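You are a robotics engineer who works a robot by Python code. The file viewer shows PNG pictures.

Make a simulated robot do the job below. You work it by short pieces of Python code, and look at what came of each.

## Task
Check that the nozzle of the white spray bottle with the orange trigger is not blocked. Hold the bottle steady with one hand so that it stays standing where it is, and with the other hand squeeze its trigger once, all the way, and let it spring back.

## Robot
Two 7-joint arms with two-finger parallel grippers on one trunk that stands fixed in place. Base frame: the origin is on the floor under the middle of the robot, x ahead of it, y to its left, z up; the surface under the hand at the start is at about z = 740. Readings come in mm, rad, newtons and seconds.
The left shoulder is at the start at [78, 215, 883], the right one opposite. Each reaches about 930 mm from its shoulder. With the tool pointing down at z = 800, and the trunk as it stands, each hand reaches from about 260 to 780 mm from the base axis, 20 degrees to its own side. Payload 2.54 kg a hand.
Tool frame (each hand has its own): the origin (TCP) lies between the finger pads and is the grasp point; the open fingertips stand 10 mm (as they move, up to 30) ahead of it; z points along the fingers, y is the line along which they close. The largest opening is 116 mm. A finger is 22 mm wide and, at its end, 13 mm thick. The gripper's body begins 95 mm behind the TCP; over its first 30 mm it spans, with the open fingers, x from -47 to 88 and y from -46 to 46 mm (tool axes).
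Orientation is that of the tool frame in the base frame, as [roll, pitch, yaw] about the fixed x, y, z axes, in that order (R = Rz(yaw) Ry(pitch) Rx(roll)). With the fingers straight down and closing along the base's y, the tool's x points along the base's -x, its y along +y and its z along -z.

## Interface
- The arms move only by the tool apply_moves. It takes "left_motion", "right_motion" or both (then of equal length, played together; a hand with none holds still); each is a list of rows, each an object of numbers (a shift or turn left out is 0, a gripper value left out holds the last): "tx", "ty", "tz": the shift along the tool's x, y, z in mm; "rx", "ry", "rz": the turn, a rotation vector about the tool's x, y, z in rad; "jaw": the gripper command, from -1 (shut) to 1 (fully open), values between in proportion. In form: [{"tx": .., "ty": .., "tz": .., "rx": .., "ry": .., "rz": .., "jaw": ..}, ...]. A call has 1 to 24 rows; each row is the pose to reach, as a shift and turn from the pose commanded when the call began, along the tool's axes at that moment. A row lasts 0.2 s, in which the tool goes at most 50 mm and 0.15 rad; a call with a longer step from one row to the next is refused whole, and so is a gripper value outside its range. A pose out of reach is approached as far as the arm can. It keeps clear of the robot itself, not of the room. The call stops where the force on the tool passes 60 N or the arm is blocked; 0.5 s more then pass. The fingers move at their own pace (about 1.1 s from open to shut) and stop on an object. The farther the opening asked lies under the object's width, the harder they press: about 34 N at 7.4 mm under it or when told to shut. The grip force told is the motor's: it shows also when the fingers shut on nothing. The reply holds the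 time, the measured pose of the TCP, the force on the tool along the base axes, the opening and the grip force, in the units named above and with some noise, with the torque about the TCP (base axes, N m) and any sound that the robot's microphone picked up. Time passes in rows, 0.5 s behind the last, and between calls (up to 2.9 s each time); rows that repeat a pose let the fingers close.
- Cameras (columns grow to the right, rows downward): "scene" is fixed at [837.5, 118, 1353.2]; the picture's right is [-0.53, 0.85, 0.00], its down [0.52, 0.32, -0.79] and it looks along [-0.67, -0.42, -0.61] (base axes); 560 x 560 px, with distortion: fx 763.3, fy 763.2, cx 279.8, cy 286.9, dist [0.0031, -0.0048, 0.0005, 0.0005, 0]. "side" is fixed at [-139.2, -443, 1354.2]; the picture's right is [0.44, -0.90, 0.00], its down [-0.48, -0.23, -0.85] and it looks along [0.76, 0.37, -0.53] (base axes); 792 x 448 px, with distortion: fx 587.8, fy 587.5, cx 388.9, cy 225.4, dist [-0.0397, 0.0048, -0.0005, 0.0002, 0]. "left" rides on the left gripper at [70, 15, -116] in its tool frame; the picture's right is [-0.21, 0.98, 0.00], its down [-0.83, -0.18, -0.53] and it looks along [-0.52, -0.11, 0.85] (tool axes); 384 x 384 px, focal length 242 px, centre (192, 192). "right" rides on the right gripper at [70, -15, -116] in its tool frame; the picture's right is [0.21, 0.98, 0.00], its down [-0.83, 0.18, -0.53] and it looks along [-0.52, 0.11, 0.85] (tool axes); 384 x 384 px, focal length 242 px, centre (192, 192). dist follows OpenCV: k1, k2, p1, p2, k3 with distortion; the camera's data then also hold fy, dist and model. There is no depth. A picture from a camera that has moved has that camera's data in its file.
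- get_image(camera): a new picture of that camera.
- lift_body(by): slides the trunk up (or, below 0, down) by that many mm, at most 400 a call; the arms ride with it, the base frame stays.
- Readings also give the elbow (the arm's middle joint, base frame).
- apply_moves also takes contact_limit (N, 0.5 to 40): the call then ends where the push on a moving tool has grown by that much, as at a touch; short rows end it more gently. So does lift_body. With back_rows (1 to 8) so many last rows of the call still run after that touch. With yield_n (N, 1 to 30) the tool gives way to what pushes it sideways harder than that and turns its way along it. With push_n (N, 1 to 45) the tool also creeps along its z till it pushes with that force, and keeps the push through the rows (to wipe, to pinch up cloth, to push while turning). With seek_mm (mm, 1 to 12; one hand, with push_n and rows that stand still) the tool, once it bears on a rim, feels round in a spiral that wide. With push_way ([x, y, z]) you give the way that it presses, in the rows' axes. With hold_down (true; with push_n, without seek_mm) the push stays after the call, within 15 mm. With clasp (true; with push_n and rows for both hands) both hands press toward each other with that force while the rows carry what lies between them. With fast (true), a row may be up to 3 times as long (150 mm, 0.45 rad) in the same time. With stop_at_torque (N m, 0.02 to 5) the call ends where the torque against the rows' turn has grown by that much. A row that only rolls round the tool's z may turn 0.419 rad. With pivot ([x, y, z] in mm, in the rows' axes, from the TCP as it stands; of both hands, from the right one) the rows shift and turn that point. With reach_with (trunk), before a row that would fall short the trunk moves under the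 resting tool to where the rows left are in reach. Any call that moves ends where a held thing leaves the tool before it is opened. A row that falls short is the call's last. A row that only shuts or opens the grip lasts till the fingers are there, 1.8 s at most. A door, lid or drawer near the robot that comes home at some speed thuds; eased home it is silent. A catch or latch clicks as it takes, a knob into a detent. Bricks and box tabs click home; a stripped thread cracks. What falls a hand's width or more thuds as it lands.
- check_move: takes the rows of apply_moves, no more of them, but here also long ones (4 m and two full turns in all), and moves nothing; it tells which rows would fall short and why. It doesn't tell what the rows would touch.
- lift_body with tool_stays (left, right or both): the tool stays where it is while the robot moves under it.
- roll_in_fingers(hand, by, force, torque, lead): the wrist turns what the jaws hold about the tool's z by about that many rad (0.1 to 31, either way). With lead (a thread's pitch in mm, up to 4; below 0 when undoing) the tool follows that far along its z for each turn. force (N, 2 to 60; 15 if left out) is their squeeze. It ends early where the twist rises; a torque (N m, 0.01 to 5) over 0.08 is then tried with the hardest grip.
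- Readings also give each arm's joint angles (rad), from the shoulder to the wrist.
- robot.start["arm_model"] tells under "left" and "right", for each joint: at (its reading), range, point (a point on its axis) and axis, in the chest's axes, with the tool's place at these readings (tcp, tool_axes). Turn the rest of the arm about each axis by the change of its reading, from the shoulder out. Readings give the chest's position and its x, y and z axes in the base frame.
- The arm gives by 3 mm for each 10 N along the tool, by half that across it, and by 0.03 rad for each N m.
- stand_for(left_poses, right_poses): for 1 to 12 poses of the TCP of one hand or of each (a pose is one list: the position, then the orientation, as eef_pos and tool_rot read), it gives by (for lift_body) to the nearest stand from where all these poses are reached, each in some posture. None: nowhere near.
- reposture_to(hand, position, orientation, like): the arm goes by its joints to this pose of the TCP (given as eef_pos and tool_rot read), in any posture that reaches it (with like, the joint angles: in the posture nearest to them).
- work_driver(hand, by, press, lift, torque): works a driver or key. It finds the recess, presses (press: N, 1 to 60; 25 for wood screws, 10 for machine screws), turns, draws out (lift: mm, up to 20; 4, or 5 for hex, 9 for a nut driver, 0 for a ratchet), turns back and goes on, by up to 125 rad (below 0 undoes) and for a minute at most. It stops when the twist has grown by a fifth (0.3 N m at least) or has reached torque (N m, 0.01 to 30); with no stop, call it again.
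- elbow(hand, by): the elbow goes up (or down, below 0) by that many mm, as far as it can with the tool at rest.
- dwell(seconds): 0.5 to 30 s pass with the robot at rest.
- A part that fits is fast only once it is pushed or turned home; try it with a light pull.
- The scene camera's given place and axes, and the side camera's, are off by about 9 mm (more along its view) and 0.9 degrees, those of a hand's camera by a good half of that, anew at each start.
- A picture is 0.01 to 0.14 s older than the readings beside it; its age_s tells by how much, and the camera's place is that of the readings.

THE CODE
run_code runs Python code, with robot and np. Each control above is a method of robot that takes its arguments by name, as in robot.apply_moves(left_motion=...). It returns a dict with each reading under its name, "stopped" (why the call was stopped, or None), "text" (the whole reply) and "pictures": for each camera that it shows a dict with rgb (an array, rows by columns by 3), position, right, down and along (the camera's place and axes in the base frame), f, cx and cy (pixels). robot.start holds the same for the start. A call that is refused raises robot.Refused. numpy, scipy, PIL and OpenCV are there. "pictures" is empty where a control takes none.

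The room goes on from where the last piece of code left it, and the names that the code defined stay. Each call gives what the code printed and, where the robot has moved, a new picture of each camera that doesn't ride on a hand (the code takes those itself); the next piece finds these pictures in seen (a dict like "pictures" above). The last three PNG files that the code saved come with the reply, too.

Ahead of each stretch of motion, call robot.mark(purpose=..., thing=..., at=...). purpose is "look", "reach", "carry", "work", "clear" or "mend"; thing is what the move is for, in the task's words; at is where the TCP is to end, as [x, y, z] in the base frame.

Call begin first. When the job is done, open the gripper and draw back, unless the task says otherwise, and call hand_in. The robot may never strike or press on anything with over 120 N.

Request:
begin()

```text
The code runs in /workdir/runs/start0.
clock: 0.0
left_eef_pos: [477.8, 53.2, 971.1]
left_tool_rot: [-3.14, 0.001, -3.14]
left_force: [0.7, 1.0, 0.4]
left_torque: [0.0, -0.01, 0.0]
left_width: 116.1
left_grip_force: 0.0
left_joint angles: [2.101, 0.4, -1.354, 1.464, -1.084, 2.011, -1.911]
left_elbow: [359.4, 332.2, 1053.2]
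right_eef_pos: [406.2, -378.1, 1012.8]
right_tool_rot: [3.141, -0.001, 3.141]
right_force: [0.1, 0.7, 0.5]
right_torque: [0.01, 0.03, 0.03]
right_width: 115.9
right_grip_force: 0.0
right_joint angles: [-0.019, 2.311, 0.475, 1.569, 2.363, -1.899, 0.332]
right_elbow: [98.5, -463.0, 1122.8]
trunk travel left (down, up): [-119.0, 170.0]
chest position: [47.8, 0.7, 882.4]
chest axes: [[1.0, 0.0, 0.0], [0.0, 1.0, 0.0], [0.0, 0.0, 1.0]]
at 0 s; pictures: scene, side
```

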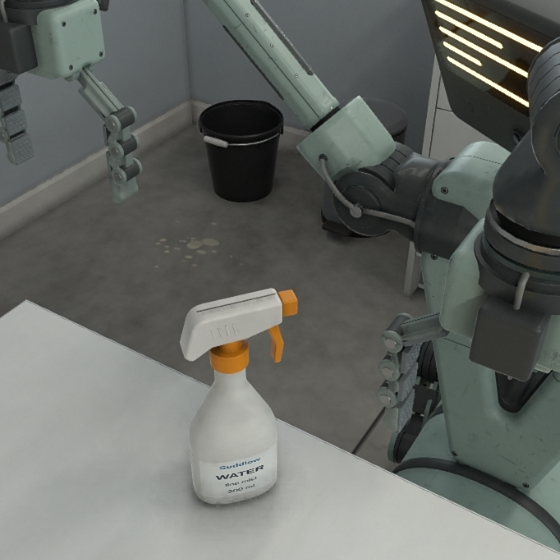

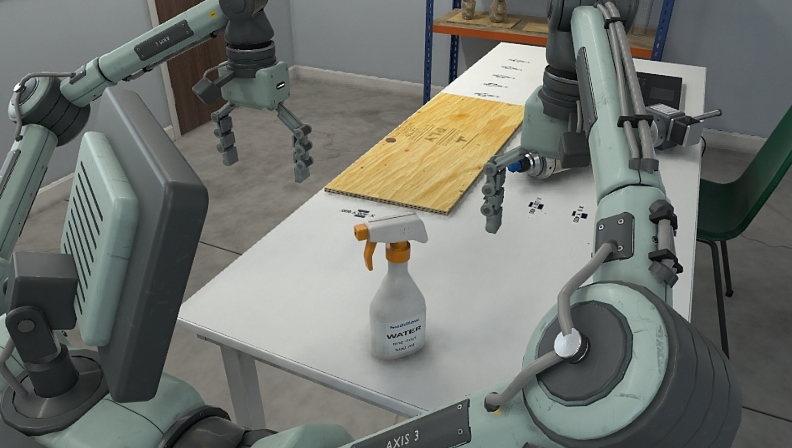

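```python
import numpy as np, cv2, json
from PIL import Image
S=robot.start
print(S.keys())
print(S['text'])
print(json.dumps(S['arm_model'],default=lambda o:np.array(o).tolist()))
pics={}
for c in ['scene','side','left','right']:
    r=robot.get_image(camera=c)
    p=r['pictures'][c]; pics[c]=p
    print(c,{k:v for k,v in p.items() if k!='rgb'})
    Image.fromarray(p['rgb']).save(f'{c}0.png')
Image.fromarray(pics['scene']['rgb'][260:520,150:330]).resize((180*5,260*5),Image.BICUBIC).save('a.png')
Image.fromarray(pics['side']['rgb'][195:375,335:455]).resize((120*7,180*7),Image.BICUBIC).save('b.png')
Image.fromarray(np.hstack([pics['left']['rgb'],pics['right']['rgb']])).resize((1536,768),Image.BICUBIC).save('c.png')
```

```text
dict_keys(['stopped', 'text', 'clock', 'left_eef_pos', 'left_tool_rot', 'left_force', 'left_torque', 'left_width', 'left_grip_force', 'left_joint angles', 'left_elbow', 'right_eef_pos', 'right_tool_rot', 'right_force', 'right_torque', 'right_width', 'right_grip_force', 'right_joint angles', 'right_elbow', 'trunk travel left (down, up)', 'chest position', 'chest axes', 'pictures', 'arm_model'])
clock: 0.0
left_eef_pos: [477.8, 53.2, 971.1]
left_tool_rot: [-3.14, 0.001, -3.14]
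left_force: [0.7, 1.0, 0.4]
left_torque: [0.0, -0.01, 0.0]
left_width: 116.1
left_grip_force: 0.0
left_joint angles: [2.101, 0.4, -1.354, 1.464, -1.084, 2.011, -1.911]
left_elbow: [359.4, 332.2, 1053.2]
right_eef_pos: [406.2, -378.1, 1012.8]
right_tool_rot: [3.141, -0.001, 3.141]
right_force: [0.1, 0.7, 0.5]
right_torque: [0.01, 0.03, 0.03]
right_width: 115.9
right_grip_force: 0.0
right_joint angles: [-0.019, 2.311, 0.475, 1.569, 2.363, -1.899, 0.332]
right_elbow: [98.5, -463.0, 1122.8]
trunk travel left (down, up): [-119.0, 170.0]
chest position: [47.8, 0.7, 882.4]
chest axes: [[1.0, 0.0, 0.0], [0.0, 1.0, 0.0], [0.0, 0.0, 1.0]]
{"left": {"at": [2.10155, 0.40038, -1.35438, 1.46398, -1.08402, 2.00992, -1.91131], "range": [[-1.15192, 2.96706], [-0.40143, 2.56563], [-2.56563, 2.56563], [0.03491, 2.51327], [-2.86234, 2.86234], [-2.00713, 2.00713], [-3.00197, 3.00197]], "point": [[30.0, 150.6, 0.0], [30.0, 215.0, 0.0], [113.4, 255.9, 48.9], [312.4, 333.4, 170.7], [360.6, 250.3, 225.5], [430.7, 53.2, 323.9], [430.7, 53.1, 268.9]], "axis": [[0.0, -1.0, 0.0], [-0.5062, 0.0, 0.8624], [-0.7942, -0.3898, -0.4662], [0.5666, -0.1978, -0.7999], [-0.303, 0.8527, -0.4255], [0.9423, 0.3347, -0.0001], [0.0, 0.0004, 1.0]], "slides": [false, false, false, false, false, false, false], "tcp": [430.7, 53.1, 88.9], "tool_axes": [[-1.0, -0.0008, 0.0], [-0.0008, 1.0, -0.0004], [0.0, -0.0004, -1.0]]}, "right": {"at": [-0.01902, 2.31082, 0.47543, 1.56957, 2.36265, -1.89839, 0.33126], "range": [[-1.15192, 2.96706], [-0.40143, 2.56563], [-2.56563, 2.56563], [0.03491, 2.51327], [-2.86234, 2.86234], [-2.00713, 2.00713], [-3.00197, 3.00197]], "point": [[30.0, -150.6, 0.0], [30.0, -215.0, 0.0], [31.3, -292.5, 70.8], [52.4, -467.3, 242.4], [150.0, -448.6, 290.9], [357.0, -377.4, 365.3], [357.1, -377.4, 310.3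]], "axis": [[0.0, -1.0, 0.0], [-0.9998, 0.0, 0.019], [0.0128, -0.7385, 0.6742], [-0.4452, 0.5995, 0.6651], [0.8953, 0.3078, 0.3219], [0.3251, -0.9457, 0.0001], [0.0001, 0.0, -1.0]], "slides": [false, false, false, false, false, false, false], "tcp": [357.1, -377.4, 130.3], "tool_axes": [[-1.0, 0.0002, -0.0001], [0.0002, 1.0, 0.0], [0.0001, 0.0, -1.0]]}}
scene {'position': array([ 837.5,  118. , 1353.2]), 'right': array([-0.5315,  0.847 ,  0.    ]), 'down': array([ 0.5174,  0.3247, -0.7917]), 'along': array([-0.6706, -0.4208, -0.6109]), 'f': 763.3, 'cx': 279.8, 'cy': 286.9, 'fy': 763.2, 'dist': array([ 0.0031, -0.0048,  0.0005,  0.0005,  0.    ]), 'model': 'radial', 'age_s': 0.037}
side {'position': array([-139.2, -443. , 1354.2]), 'right': array([ 0.4396, -0.8982,  0.    ]), 'down': array([-0.4781, -0.234 , -0.8466]), 'along': array([ 0.7604,  0.3722, -0.5323]), 'f': 587.8, 'cx': 388.9, 'cy': 225.4, 'fy': 587.5, 'dist': array([-0.0397,  0.0048, -0.0005,  0.0002,  0.    ]), 'model': 'radial', 'age_s': 0.023}
left {'position': array([ 408.7,   68.7, 1088.3]), 'right': array([0.2129, 0.9771, 0.0014]), 'down': array([ 0.8257, -0.1808,  0.5343]), 'along': array([ 0.5223, -0.1126, -0.8453]), 'f': 242.2, 'cx': 192.0, 'cy': 192.0, 'age_s': 0.043}
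right {'position': array([ 334.9, -392.3, 1130.8]), 'right': array([-0.2134,  0.9769, -0.0012]), 'down': array([0.8265, 0.1812, 0.533 ]), 'along': array([ 0.521 ,  0.1127, -0.8461]), 'f': 242.2, 'cx': 192.0, 'cy': 192.0, 'age_s': 0.044}
at 0 s; pictures: a.png, b.png, c.png
```

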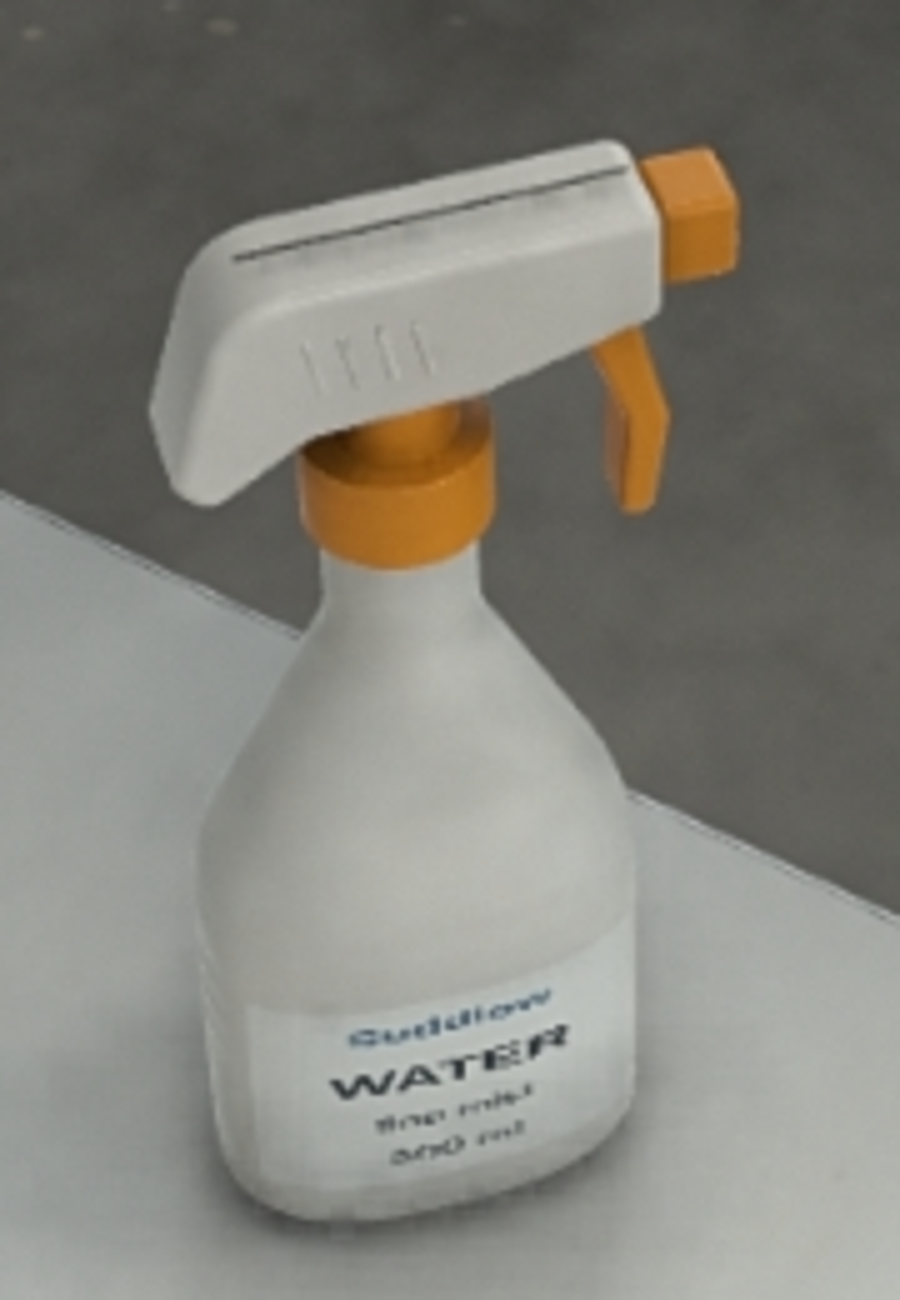

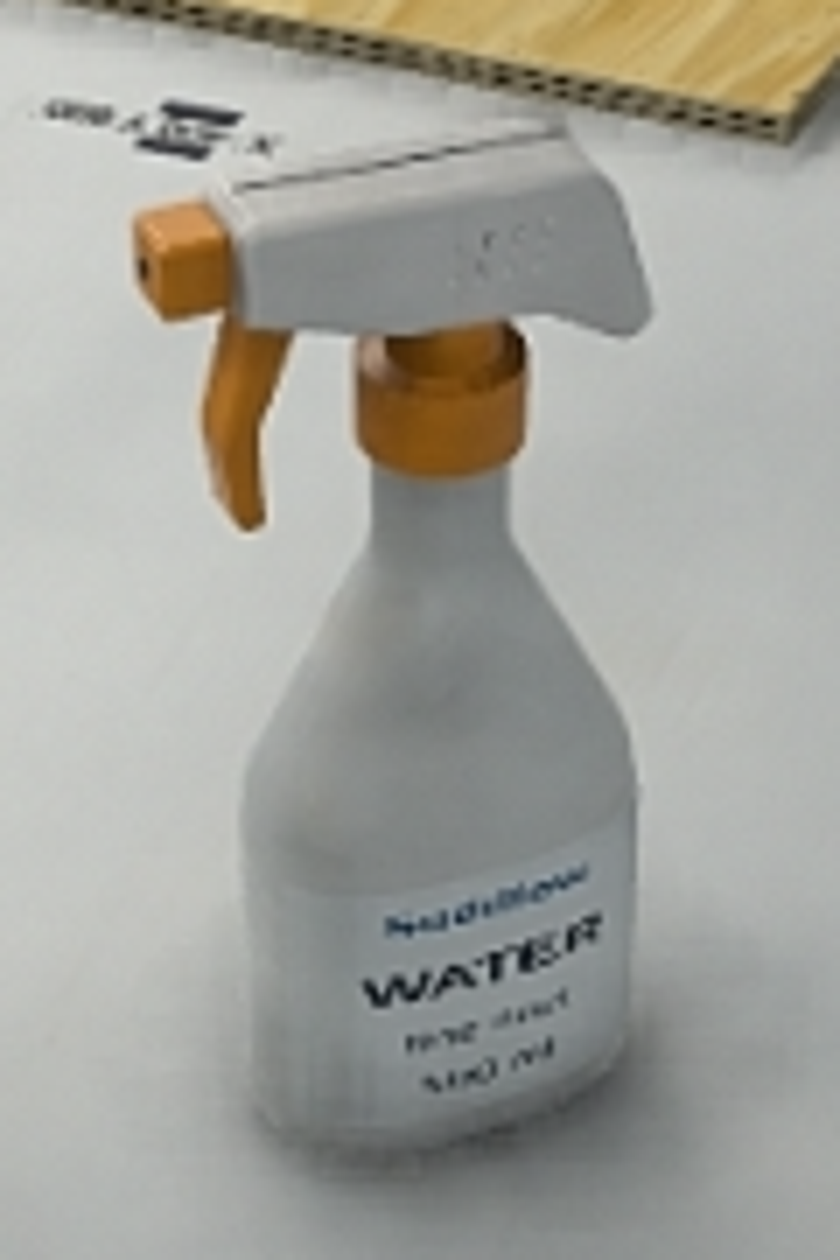

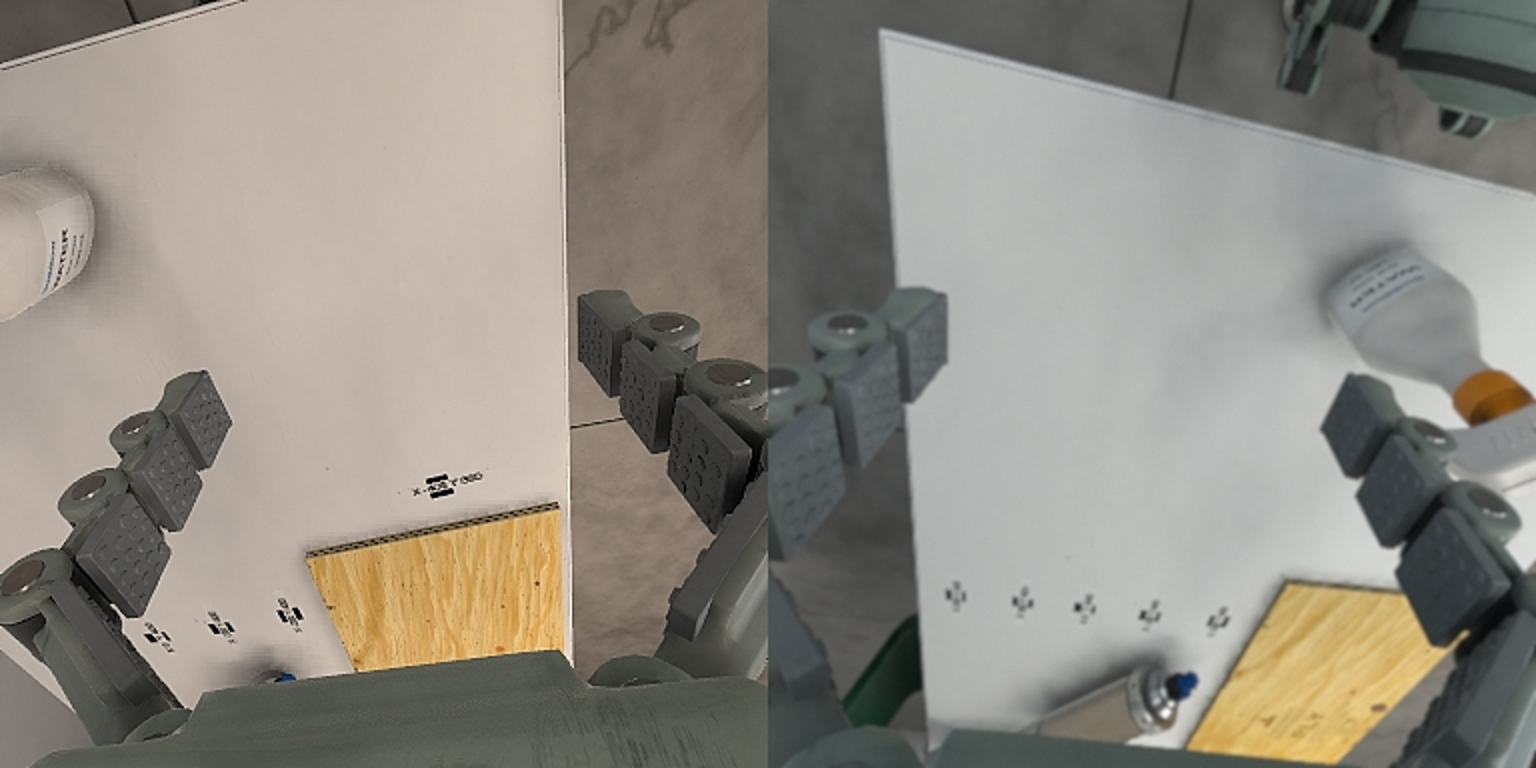

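```python
from scipy.spatial.transform import Rotation as Rot
def camR(p):
    R=np.array([p['right'],p['down'],p['along']]);U,_,V=np.linalg.svd(R);return U@V
def K(p): return np.array([[p['f'],0,p['cx']],[0,p.get('fy',p['f']),p['cy']],[0,0,1.]])
def ray(p,uv):
    n=cv2.undistortPoints(np.array([[uv]],float),K(p),np.array(p.get('dist',np.zeros(5)),float))[0,0]
    d=camR(p).T@np.array([n[0],n[1],1]);return np.array(p['position'],float),d/np.linalg.norm(d)
def proj(p,X):
    X=np.atleast_2d(np.array(X,float));Y=(X-p['position'])@camR(p).T
    uv,_=cv2.projectPoints(Y,np.zeros(3),np.zeros(3),K(p),np.array(p.get('dist',np.zeros(5)),float));return uv[:,0]
def tri(*obs):
    A=np.zeros((3,3));b=np.zeros(3);rs=[]
    for p,uv in obs:
        o,d=ray(p,uv);M=np.eye(3)-np.outer(d,d);A+=M;b+=M@o;rs.append((o,M))
    X=np.linalg.solve(A,b);return X,[round(float(np.linalg.norm(M@(X-o))),1) for o,M in rs]
def onz(p,uv,z):
    o,d=ray(p,uv);return o+d*(z-o[2])/d[2]
np.set_printoptions(precision=2,suppress=True,linewidth=150)
sc=lambda x,y:(150+(x+.5)/5-.5,260+(y+.5)/5-.5)
sd=lambda x,y:(335+(x+.5)/7-.5,195+(y+.5)/7-.5)
F={'seamF':((627,169),(234,189)),'seamR':((233,259),(563,129)),'tip':((637,508),(250,525)),'knee':((645,410),(232,418)),'collartop':((397,440),(441,355)),'collarbot':((398,520),(441,435)),'nozzle':((692,212),(180,262)),'bottom':((425,1110),(440,1075))}
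for k,(a,b) in F.items(): print(k,*tri((pics['scene'],sc(*a)),(pics['side'],sd(*b))))
def Rof(rpy): return Rot.from_euler('xyz',rpy).as_matrix()
ims=[]
for c in ['scene','side']:
    im=cv2.resize(pics[c]['rgb'],None,fx=2,fy=2,interpolation=cv2.INTER_CUBIC)
    for h in ['left','right']:
        R=Rof(S[h+'_tool_rot']);t=np.array(S[h+'_eef_pos'])
        for y in (-58,58):
            for x in (-11,11):
                for z in (10,-10):
                    u=proj(pics[c],t+R@[x,y,z])[0]*2+.5
                    cv2.circle(im,(int(u[0]),int(u[1])),2,(255,0,0),-1)
    Image.fromarray(im).save(c+'_o.png')
```

```text
seamF [ 417.6  -145.5   963.62] [4.0, 4.0]
seamR [ 468.65 -188.07  960.66] [4.3, 4.3]
tip [ 418.13 -145.26  887.83] [2.4, 2.4]
knee [ 417.99 -142.8   912.06] [3.1, 3.1]
collartop [ 450.28 -171.51  915.64] [3.8, 3.8]
collarbot [ 450.48 -171.82  897.02] [4.0, 4.0]
nozzle [ 408.4  -138.76  951.24] [3.7, 3.7]
bottom [ 447.96 -174.67  732.1 ] [4.4, 4.4]
at 0 s; pictures: scene_o.png, side_o.png
```

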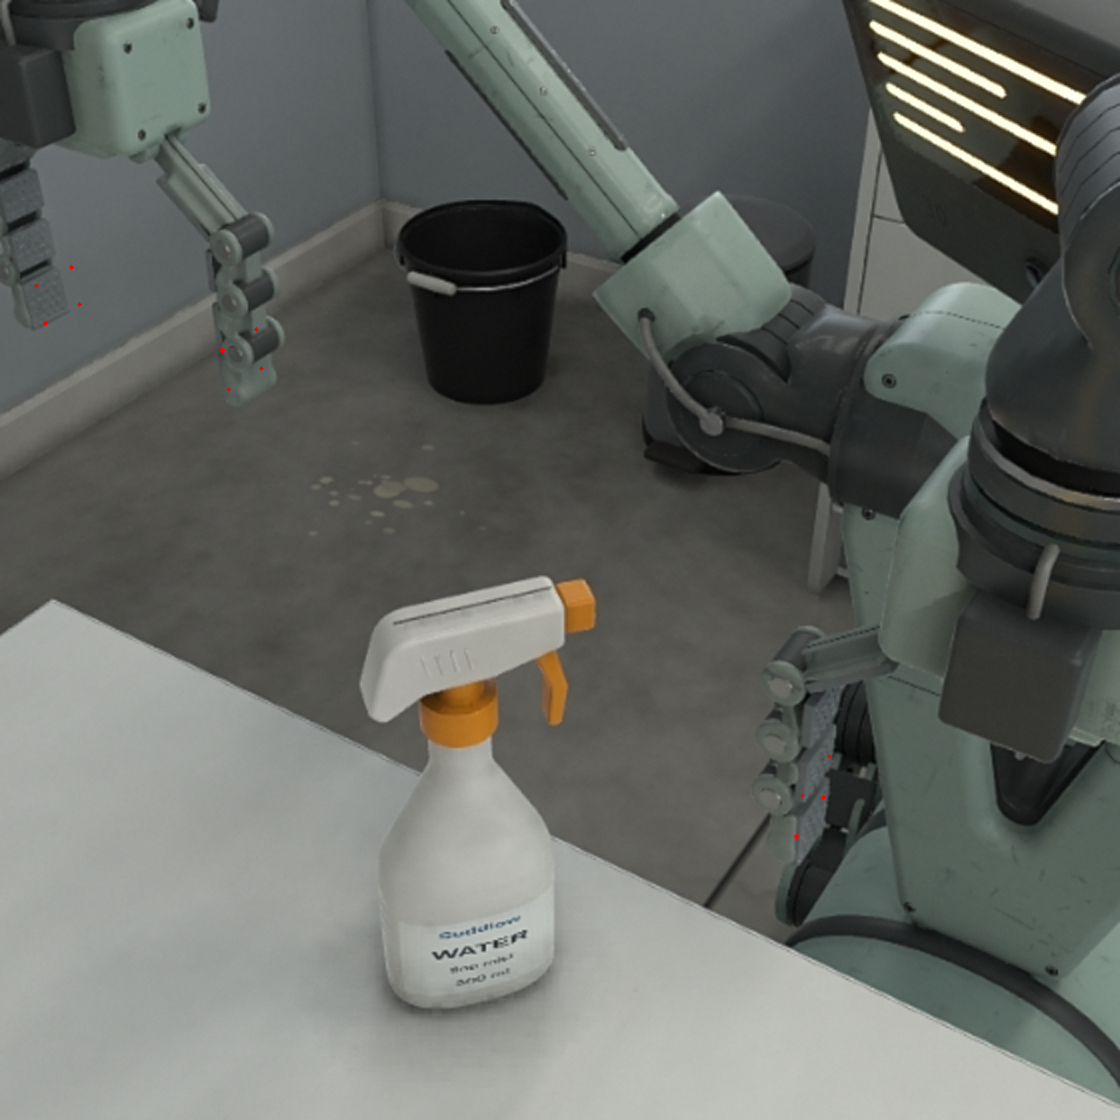

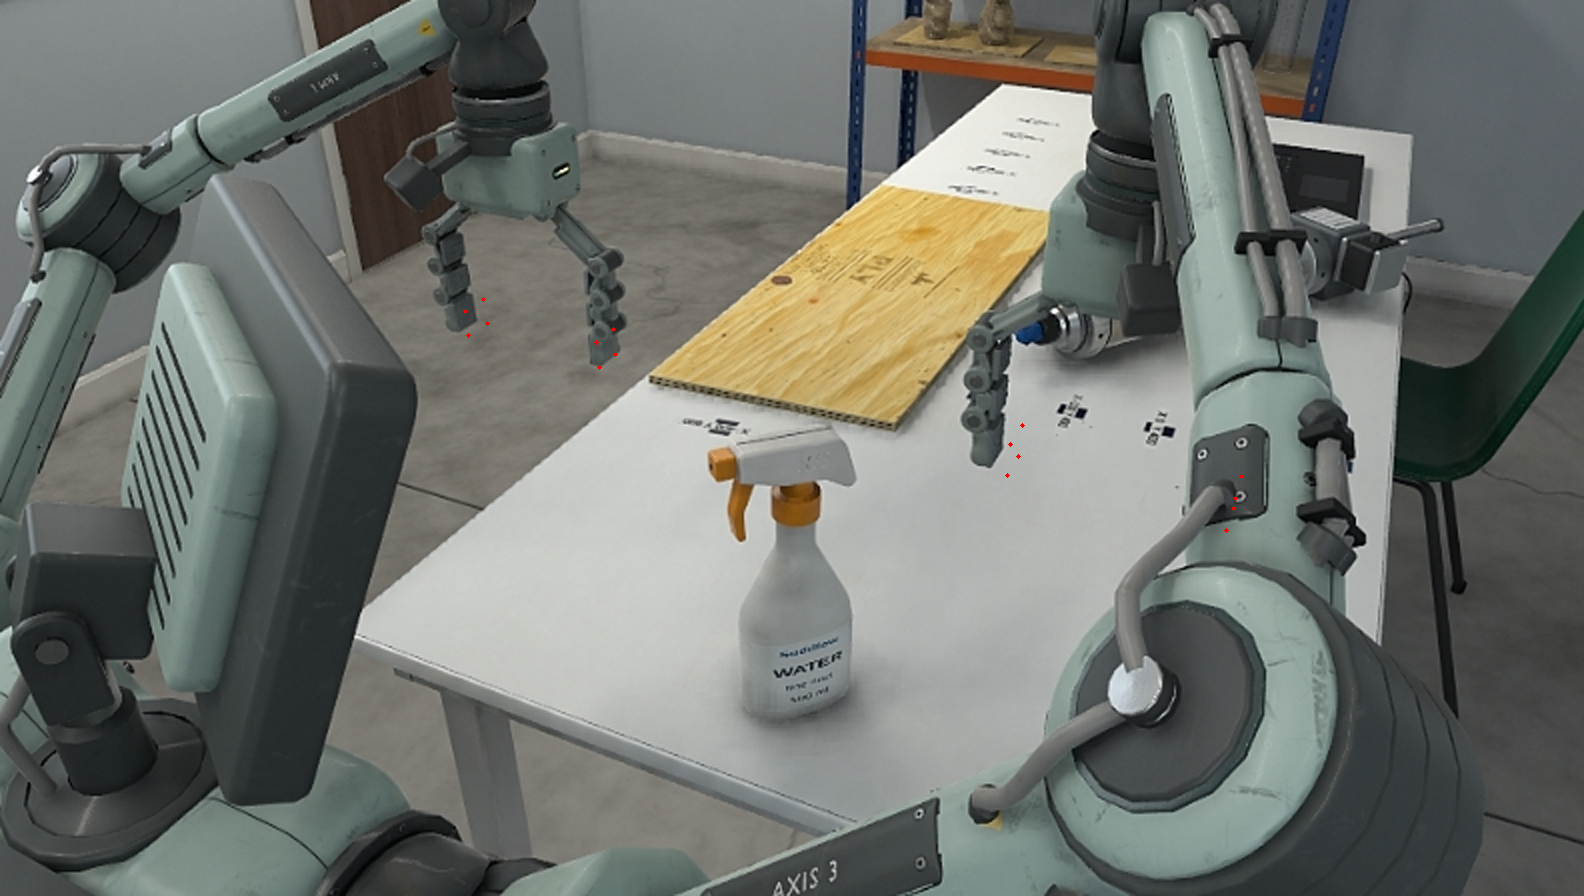

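```python
def avg(c,n=6):
    L=[robot.get_image(camera=c)['pictures'][c] for _ in range(n)]
    p=dict(L[-1]);p['rgb']=np.mean([l['rgb'] for l in L],0).round().astype(np.uint8)
    for k in ['position','right','down','along']: p[k]=np.mean([l[k] for l in L],0)
    return p
for c in pics: pics[c]=avg(c,4)
def crop(p,x0,y0,w,h,s,grid=10,pts=None,gam=1.0):
    im=cv2.resize(p['rgb'][y0:y0+h,x0:x0+w],None,fx=s,fy=s,interpolation=cv2.INTER_CUBIC)
    im=(255*(im/255.)**gam).astype(np.uint8)
    if grid:
        for x in range((x0//grid+1)*grid,x0+w,grid):
            X=int((x-x0+.5)*s);cv2.line(im,(X,0),(X,8),(255,255,0),1);cv2.putText(im,str(x),(X-12,20),0,.38,(255,255,0),1)
            for y in range((y0//grid+1)*grid,y0+h,grid): cv2.circle(im,(X,int((y-y0+.5)*s)),1,(0,255,255),-1)
        for y in range((y0//grid+1)*grid,y0+h,grid):
            Y=int((y-y0+.5)*s);cv2.line(im,(0,Y),(8,Y),(255,255,0),1);cv2.putText(im,str(y),(10,Y+4),0,.38,(255,255,0),1)
    if pts is not None:
        for u in proj(p,pts): cv2.circle(im,(int((u[0]-x0+.5)*s),int((u[1]-y0+.5)*s)),2,(255,0,0),-1)
    return im
def sv(n,im): Image.fromarray(im).save(n)
sv('a.png',np.hstack([crop(pics['scene'],0,80,60,110,8,gam=.7),crop(pics['scene'],92,100,60,110,8,gam=.7),crop(pics['scene'],368,325,60,110,8,gam=.7)]))
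sv('b.png',np.hstack([crop(pics['side'],203,100,45,80,11,gam=.7),crop(pics['side'],280,112,45,80,11,gam=.7),crop(pics['side'],472,160,45,80,11,gam=.7)]))
sv('c.png',np.hstack([crop(pics['left'],0,0,384,384,2,grid=40),crop(pics['right'],0,0,384,384,2,grid=40)]))
print(robot.get_image(camera='scene')['text'])
```

```text
taken
at 0 s; pictures: a.png, b.png, c.png
```

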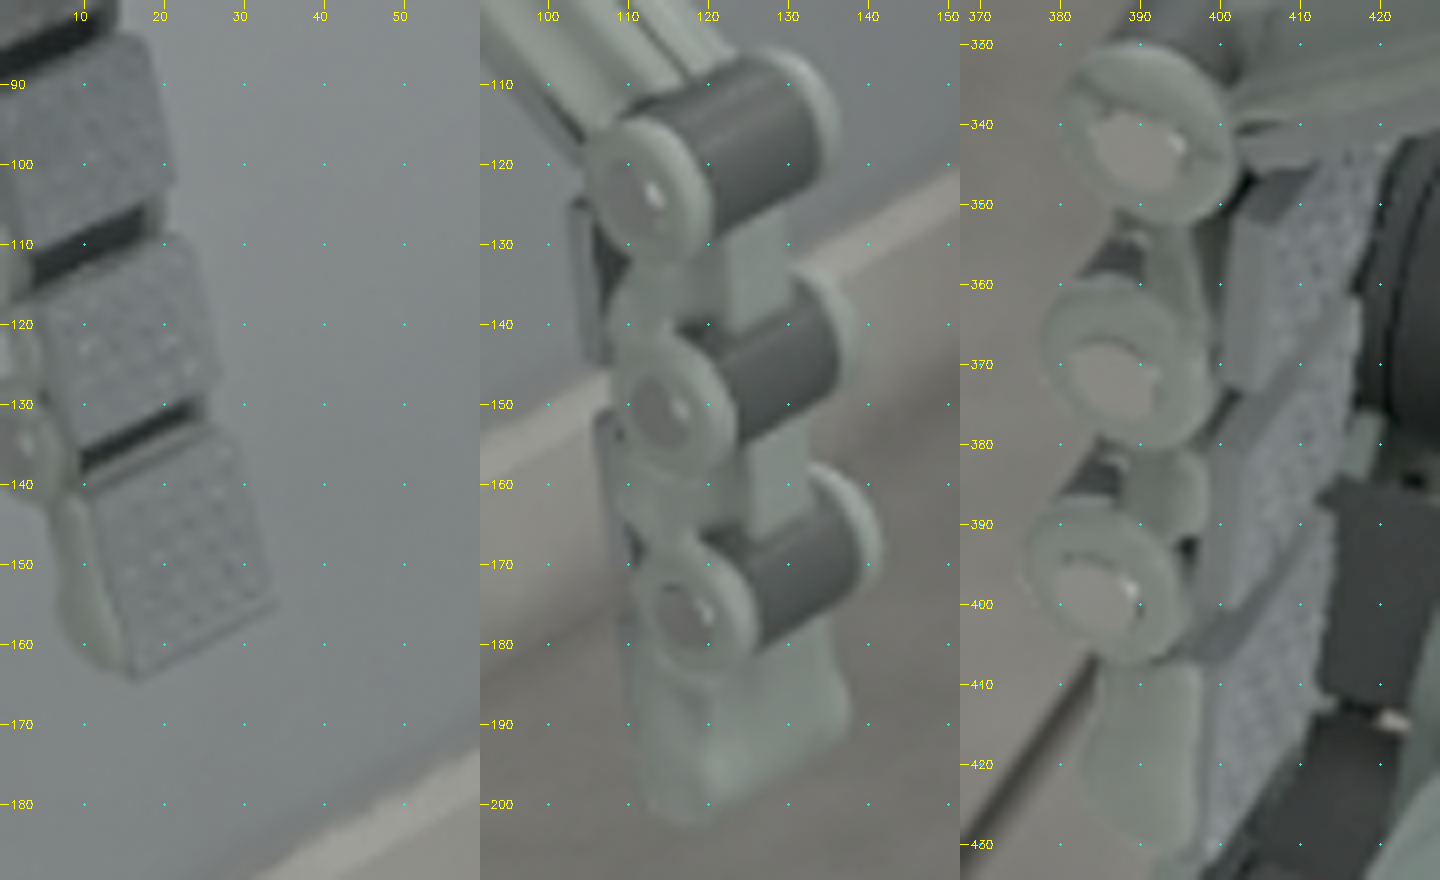

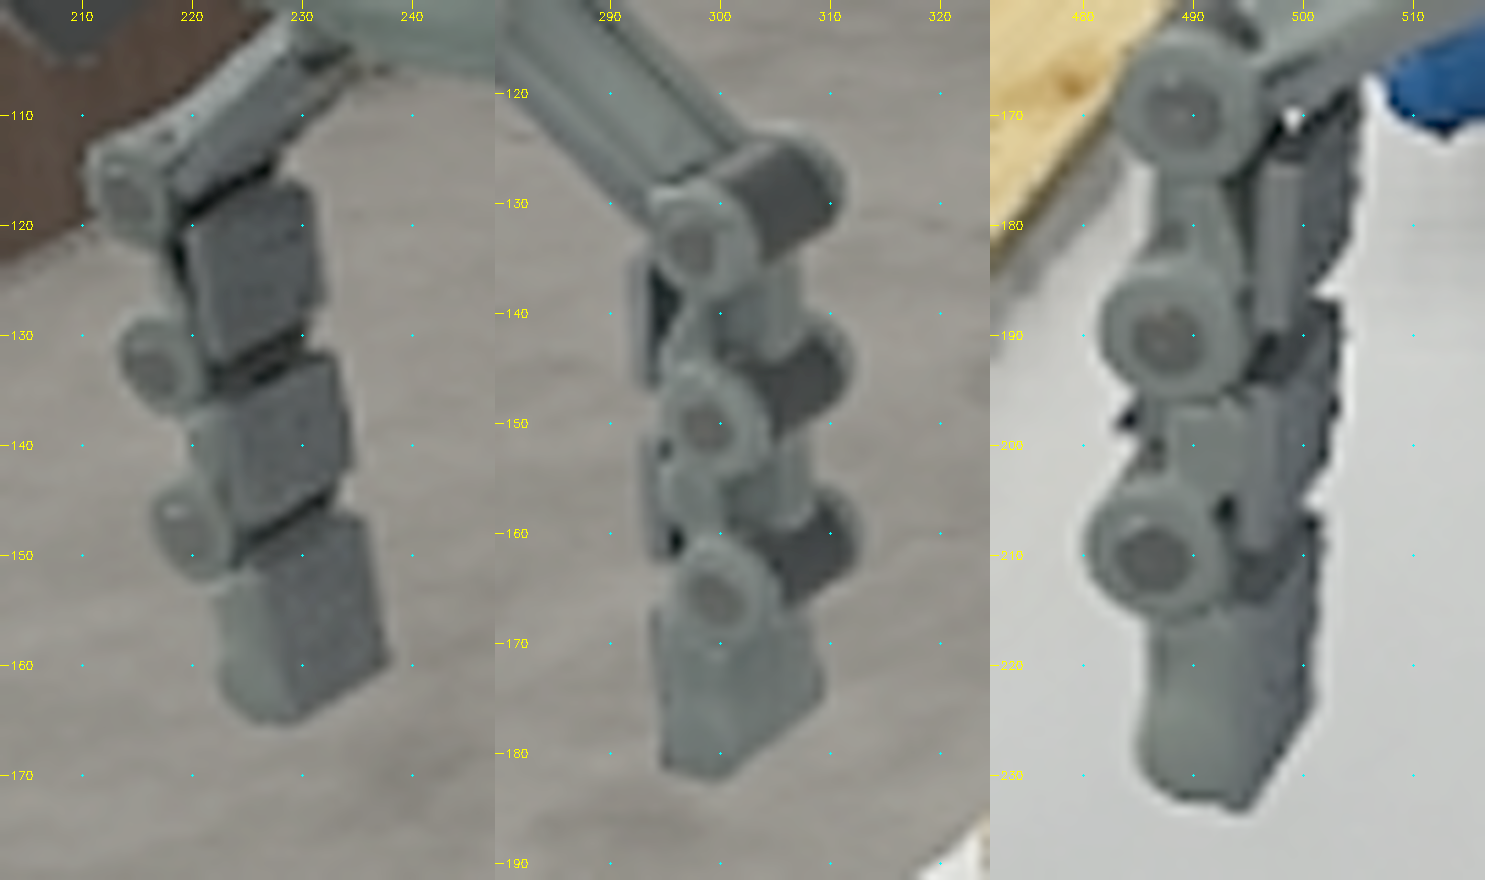

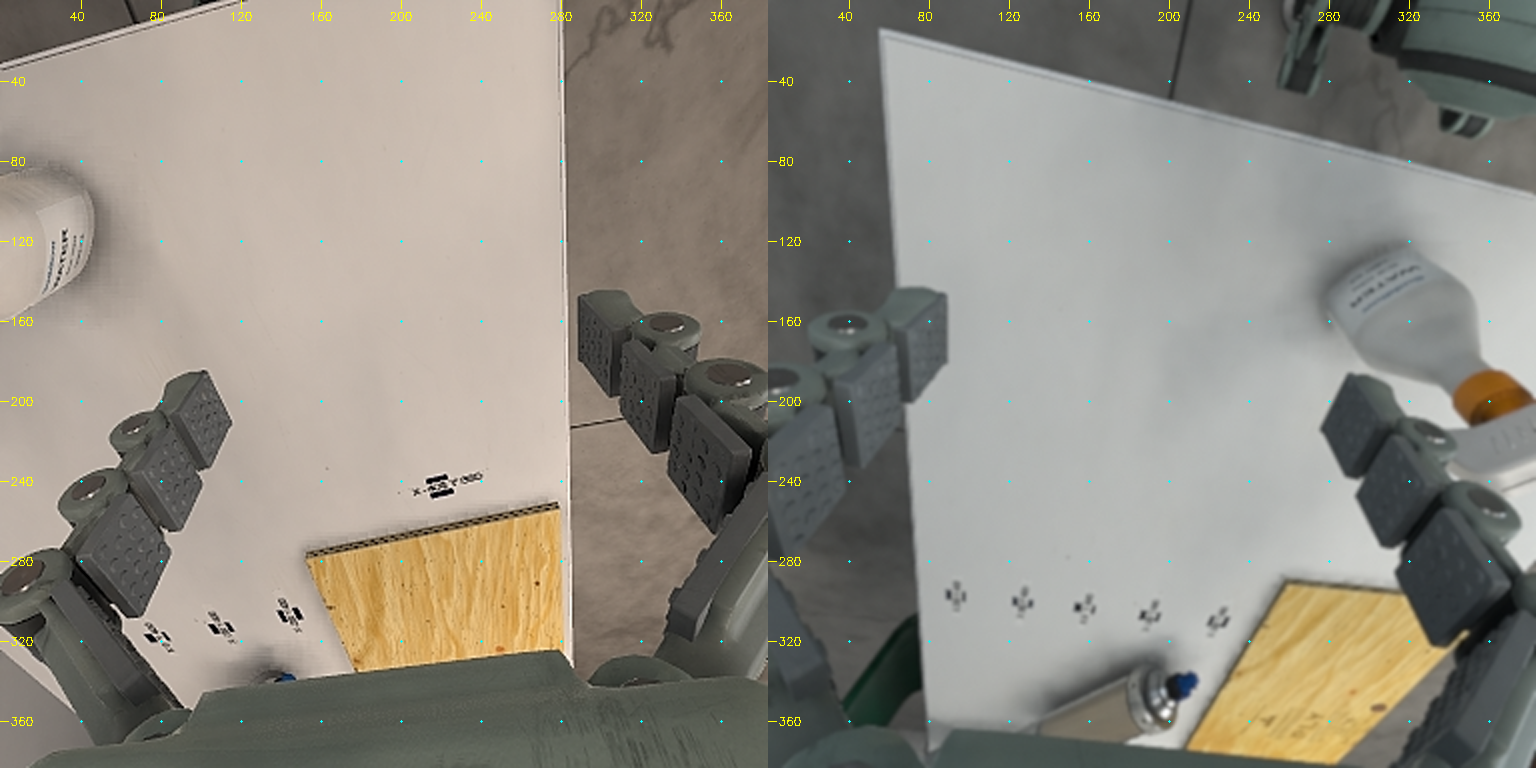

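```python
from scipy.optimize import least_squares
pose0={h:(np.array(S[h+'_eef_pos']),Rof(S[h+'_tool_rot'])) for h in ['left','right']}
# finger observations: cam, hand, sx, sy, idx(0..2 caps, 3 tip corner), uv
FO=[('scene','right',-1,-1,3,(16.5,164)),('scene','right',1,-1,3,(33.5,155.5)),
('scene','right',-1,1,0,(111.5,124)),('scene','right',-1,1,1,(114.3,151)),('scene','right',-1,1,2,(117,176.3)),
('scene','left',-1,-1,0,(389.3,343)),('scene','left',-1,-1,1,(386.7,371.7)),('scene','left',-1,-1,2,(384.3,398.8)),('scene','left',-1,-1,3,(398.5,431.5)),
('side','left',1,1,0,(214,118)),('side','left',1,1,1,(216.5,133.2)),('side','left',1,1,2,(219,148)),('side','left',1,1,3,(229.5,165.3)),('side','left',-1,1,3,(238,159.8)),
('side','left',1,-1,0,(297,134)),('side','left',1,-1,1,(298.5,150)),('side','left',1,-1,2,(299.8,165.5)),
('side','right',1,1,0,(489.2,169.7)),('side','right',1,1,1,(487.7,190.2)),('side','right',1,1,2,(486.3,210.3)),('side','right',1,1,3,(495,233.3)),('side','right',-1,1,3,(501,224)),
('left','left',1,1,2,(333.8,161)),('left','left',1,1,1,(365,187)),('left','left',1,-1,2,(67,212)),('left','left',1,-1,1,(44,243)),('left','left',1,-1,0,(11,288)),
('right','right',1,-1,2,(39.5,161.5)),('right','right',1,1,2,(333.5,217)),('right','right',1,1,1,(360,251))]
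PO={'ply1':[('side',(448.5,210.5)),('left',(153,276)),('right',(258,290))],
'ply2':[('side',(324.5,187.5)),('left',(279,252))],
'm0':[('side',(362,213.5)),('left',(219.5,243))],
'm1':[('left',(144.5,307)),('right',(225,310))],
'm2':[('side',(536,205.5)),('left',(110,313.5)),('right',(191,307))],
'm3':[('side',(580,214)),('left',(79,318)),('right',(158,303.5))],
'mc':[('scene',(26,300)),('right',(55.5,14.5))]}
for k in ['seamF','seamR','collartop','nozzle','tip']: PO[k]=[('scene',sc(*F[k][0])),('side',sd(*F[k][1]))]
cams=['scene','side','left','right']
def corr(p,d):
    R=camR(p);q=dict(p);R2=Rot.from_rotvec(d[3:]).as_matrix()@R
    q['position']=np.array(p['position'])+R.T@d[:3];q['right'],q['down'],q['along']=R2;return q
names=list(PO)
X0=np.array([tri(*[(pics[c],uv) for c,uv in PO[k]])[0] for k in names])
def fpt(g,sx,sy,i): return np.array([sx*g[0],sy*g[1],g[2+i]]) if i<3 else np.array([sx*g[6],sy*g[7],g[5]])
def res(x,v=False):
    D={c:x[6*i:6*i+6] for i,c in enumerate(cams)};g=x[24:32];zt=x[32];X=x[33:].reshape(-1,3)
    P={c:corr(pics[c],D[c]) for c in cams};r=[]
    for c in cams:
        k=1 if c in('scene','side') else .55
        r+=list(D[c][:3]/(np.array([5,5,8])*k))+list(D[c][3:]/(.01*k))
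    for c,h,sx,sy,i,uv in FO:
        t,R=pose0[h];e=proj(P[c],t+R@fpt(g,sx,sy,i))[0]-uv;r+=list(e/(.8 if c in('scene','side') else 1.5))
        if v: print(c,h,sx,sy,i,e)
    for k,Xk in zip(names,X):
        for c,uv in PO[k]:
            e=proj(P[c],Xk)[0]-uv;r+=list(e/.8)
            if v: print(k,c,e,Xk)
        if k[0]=='m': r.append((Xk[2]-zt)/.5)
    r+=[(g[5]-10)/1.5,(g[6]-11)/1,(g[7]-58)/1,(zt-740)/4]
    return np.array(r)
x0=np.r_[np.zeros(24),[13,70,-58,-36,-14,10,11,58],740,X0.ravel()]
sol=least_squares(res,x0,loss='soft_l1',x_scale='jac');res(sol.x,True)
D={c:sol.x[6*i:6*i+6] for i,c in enumerate(cams)};g=sol.x[24:32]
for c in cams: print(c,D[c][:3],np.degrees(D[c][3:]))
print(g,sol.x[32])
P0={c:corr(pics[c],D[c]) for c in cams}
for k,(a,b) in F.items(): print(k,*tri((P0['scene'],sc(*a)),(P0['side'],sd(*b))))
```

```text
scene right -1 -1 3 [ 0.65 -0.05]
scene right 1 -1 3 [ 0.19 -0.18]
scene right -1 1 0 [-1.48  0.13]
scene right -1 1 1 [-0.53  0.25]
scene right -1 1 2 [0.34 0.68]
scene left -1 -1 0 [ 1.7  -0.28]
scene left -1 -1 1 [ 0.55 -0.32]
scene left -1 -1 2 [-0.56 -0.61]
scene left -1 -1 3 [-0.28  1.16]
side left 1 1 0 [-0.15 -0.53]
side left 1 1 1 [ 0.06 -0.22]
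side left 1 1 2 [ 0.18 -0.06]
side left 1 1 3 [-0.17 -0.02]
side left -1 1 3 [-0.09 -0.02]
side left 1 -1 0 [0.09 0.07]
side left 1 -1 1 [0.19 0.39]
side left 1 -1 2 [0.43 0.6 ]
side right 1 1 0 [0.53 0.35]
side right 1 1 1 [0.06 0.29]
side right 1 1 2 [-0.42 -0.32]
side right 1 1 3 [ 0.37 -0.48]
side right -1 1 3 [-0.16 -0.21]
left left 1 1 2 [0.99 0.2 ]
left left 1 1 1 [-0.42 -0.51]
left left 1 -1 2 [-1.12  0.29]
left left 1 -1 1 [-0.39  0.12]
left left 1 -1 0 [ 0.43 -0.35]
right right 1 -1 2 [-0.07 -0.15]
right right 1 1 2 [-0.65 -0.49]
right right 1 1 1 [0.42 0.3 ]
ply1 side [0.04 2.35] [ 824.22 -113.74  740.57]
ply1 left [0.02 1.63] [ 824.22 -113.74  740.57]
ply1 right [0.42 0.05] [ 824.22 -113.74  740.57]
ply2 side [-0.28  0.38] [797.86 161.97 746.39]
ply2 left [-0.09  0.46] [797.86 161.97 746.39]
m0 side [ 0.03 -0.4 ] [755.55  47.49 735.82]
m0 left [-0.09 -0.25] [755.55  47.49 735.82]
m1 left [ 0.18 -0.17] [ 932.47 -169.86  735.88]
m1 right [-0.22 -0.03] [ 932.47 -169.86  735.88]
m2 side [ 0.11 -0.4 ] [ 938.43 -264.55  735.88]
m2 left [ 0.22 -0.6 ] [ 938.43 -264.55  735.88]
m2 right [-0.23 -0.17] [ 938.43 -264.55  735.88]
m3 side [-0.01 -0.21] [ 942.42 -353.78  735.81]
m3 left [-0.16  0.01] [ 942.42 -353.78  735.81]
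m3 right [ 0.09 -0.08] [ 942.42 -353.78  735.81]
mc scene [ 0.07 -0.35] [ 346.62 -574.19  735.78]
mc right [0.01 0.19] [ 346.62 -574.19  735.78]
seamF scene [0.09 0.01] [ 409.91 -153.61  965.5 ]
seamF side [ 0.14 -0.01] [ 409.91 -153.61  965.5 ]
seamR scene [0.16 0.03] [ 459.83 -196.16  961.76]
seamR side [ 0.26 -0.06] [ 459.83 -196.16  961.76]
collartop scene [-0.15 -0.02] [ 441.38 -179.29  917.48]
collartop side [-0.24  0.04] [ 441.38 -179.29  917.48]
nozzle scene [-0.07 -0.  ] [ 400.72 -146.8   953.38]
nozzle side [-0.11  0.01] [ 400.72 -146.8   953.38]
tip scene [-0.61 -0.03] [ 409.22 -152.32  890.53]
tip side [-1.83  0.06] [ 409.22 -152.32  890.53]
scene [ 1.15 -4.71 15.67] [-0.29  0.01  0.59]
side [ 7.68 -0.29 -3.91] [ 0.32  0.02 -0.4 ]
left [ -3.    -1.51 -10.05] [ 0.04 -0.01 -0.06]
right [-0.93 -1.33  2.31] [-0.03 -0.05  0.04]
[ 11.76  71.5  -65.34 -41.19 -17.19   9.56  10.27  58.8 ] 735.8426780240005
seamF [ 409.88 -153.57  965.49] [0.1, 0.1]
seamR [ 459.78 -196.06  961.74] [0.2, 0.2]
tip [ 409.61 -153.19  890.49] [1.5, 1.5]
knee [ 409.73 -150.79  914.49] [0.8, 0.8]
collartop [ 441.43 -179.38  917.49] [0.2, 0.2]
collarbot [ 441.46 -179.62  899.05] [0.0, 0.0]
nozzle [ 400.74 -146.83  953.38] [0.1, 0.1]
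bottom [ 437.54 -181.93  735.79] [0.3, 0.3]
at 0 s; pictures: none, as the robot has not moved
```

```python
C=np.array([441.2,-179.6,0]);ang=np.radians(139.8)
n=np.array([np.cos(ang),np.sin(ang),0]);m=np.array([n[1],-n[0],0]);ez=np.array([0,0,1.])
print(n,m)
def B(a,b,z): return C+a*n+b*m+z*ez
def rect(p,b,a0=-60,a1=75,z0=850,z1=980,s=5):
    A,Z=np.meshgrid(np.arange(a1,a0,-1/s),np.arange(z1,z0,-1/s))
    X=C+A.reshape(-1,1)*n+b*m+Z.reshape(-1,1)*ez
    uv=proj(p,X).reshape(A.shape+(2,)).astype(np.float32)
    im=cv2.remap(p['rgb'],uv[...,0],uv[...,1],cv2.INTER_CUBIC)
    for a in range(int(np.ceil(a0/10))*10,a1,10):
        x=int((a1-a)*s);cv2.putText(im,str(a),(x-10,12),0,.4,(255,255,0),1)
        for z in range(int(np.ceil(z0/10))*10,z1,10): cv2.circle(im,(x,int((z1-z)*s)),1,(0,0,255),-1)
    for z in range(int(np.ceil(z0/10))*10,z1,10): cv2.putText(im,str(z),(0,int((z1-z)*s)+4),0,.4,(255,255,0),1)
    return im
sv('a.png',np.hstack([rect(P0['scene'],6),rect(P0['side'],-6)]))
def ring(a,b,z,e=2.6,N=48):
    t=np.linspace(0,2*np.pi,N,endpoint=False)
    return np.array([B(a*np.sign(np.cos(u))*abs(np.cos(u))**(2/e),b*np.sign(np.sin(u))*abs(np.sin(u))**(2/e),z) for u in t])
pts=np.vstack([ring(46,30,742),ring(46,30,815),ring(16,16,899,2,24),ring(16,16,917,2,24)])
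sv('b.png',np.hstack([crop(P0['scene'],165,275,140,240,4,0,pts),crop(P0['side'],340,205,100,160,6,0,pts)]))
sv('c.png',np.hstack([crop(P0['left'],0,60,80,130,6,0,pts),crop(P0['right'],260,110,124,130,6,0,pts)]))
```

```text
[-0.76  0.65  0.  ] [0.65 0.76 0.  ]
at 0 s; pictures: a.png, b.png, c.png
```

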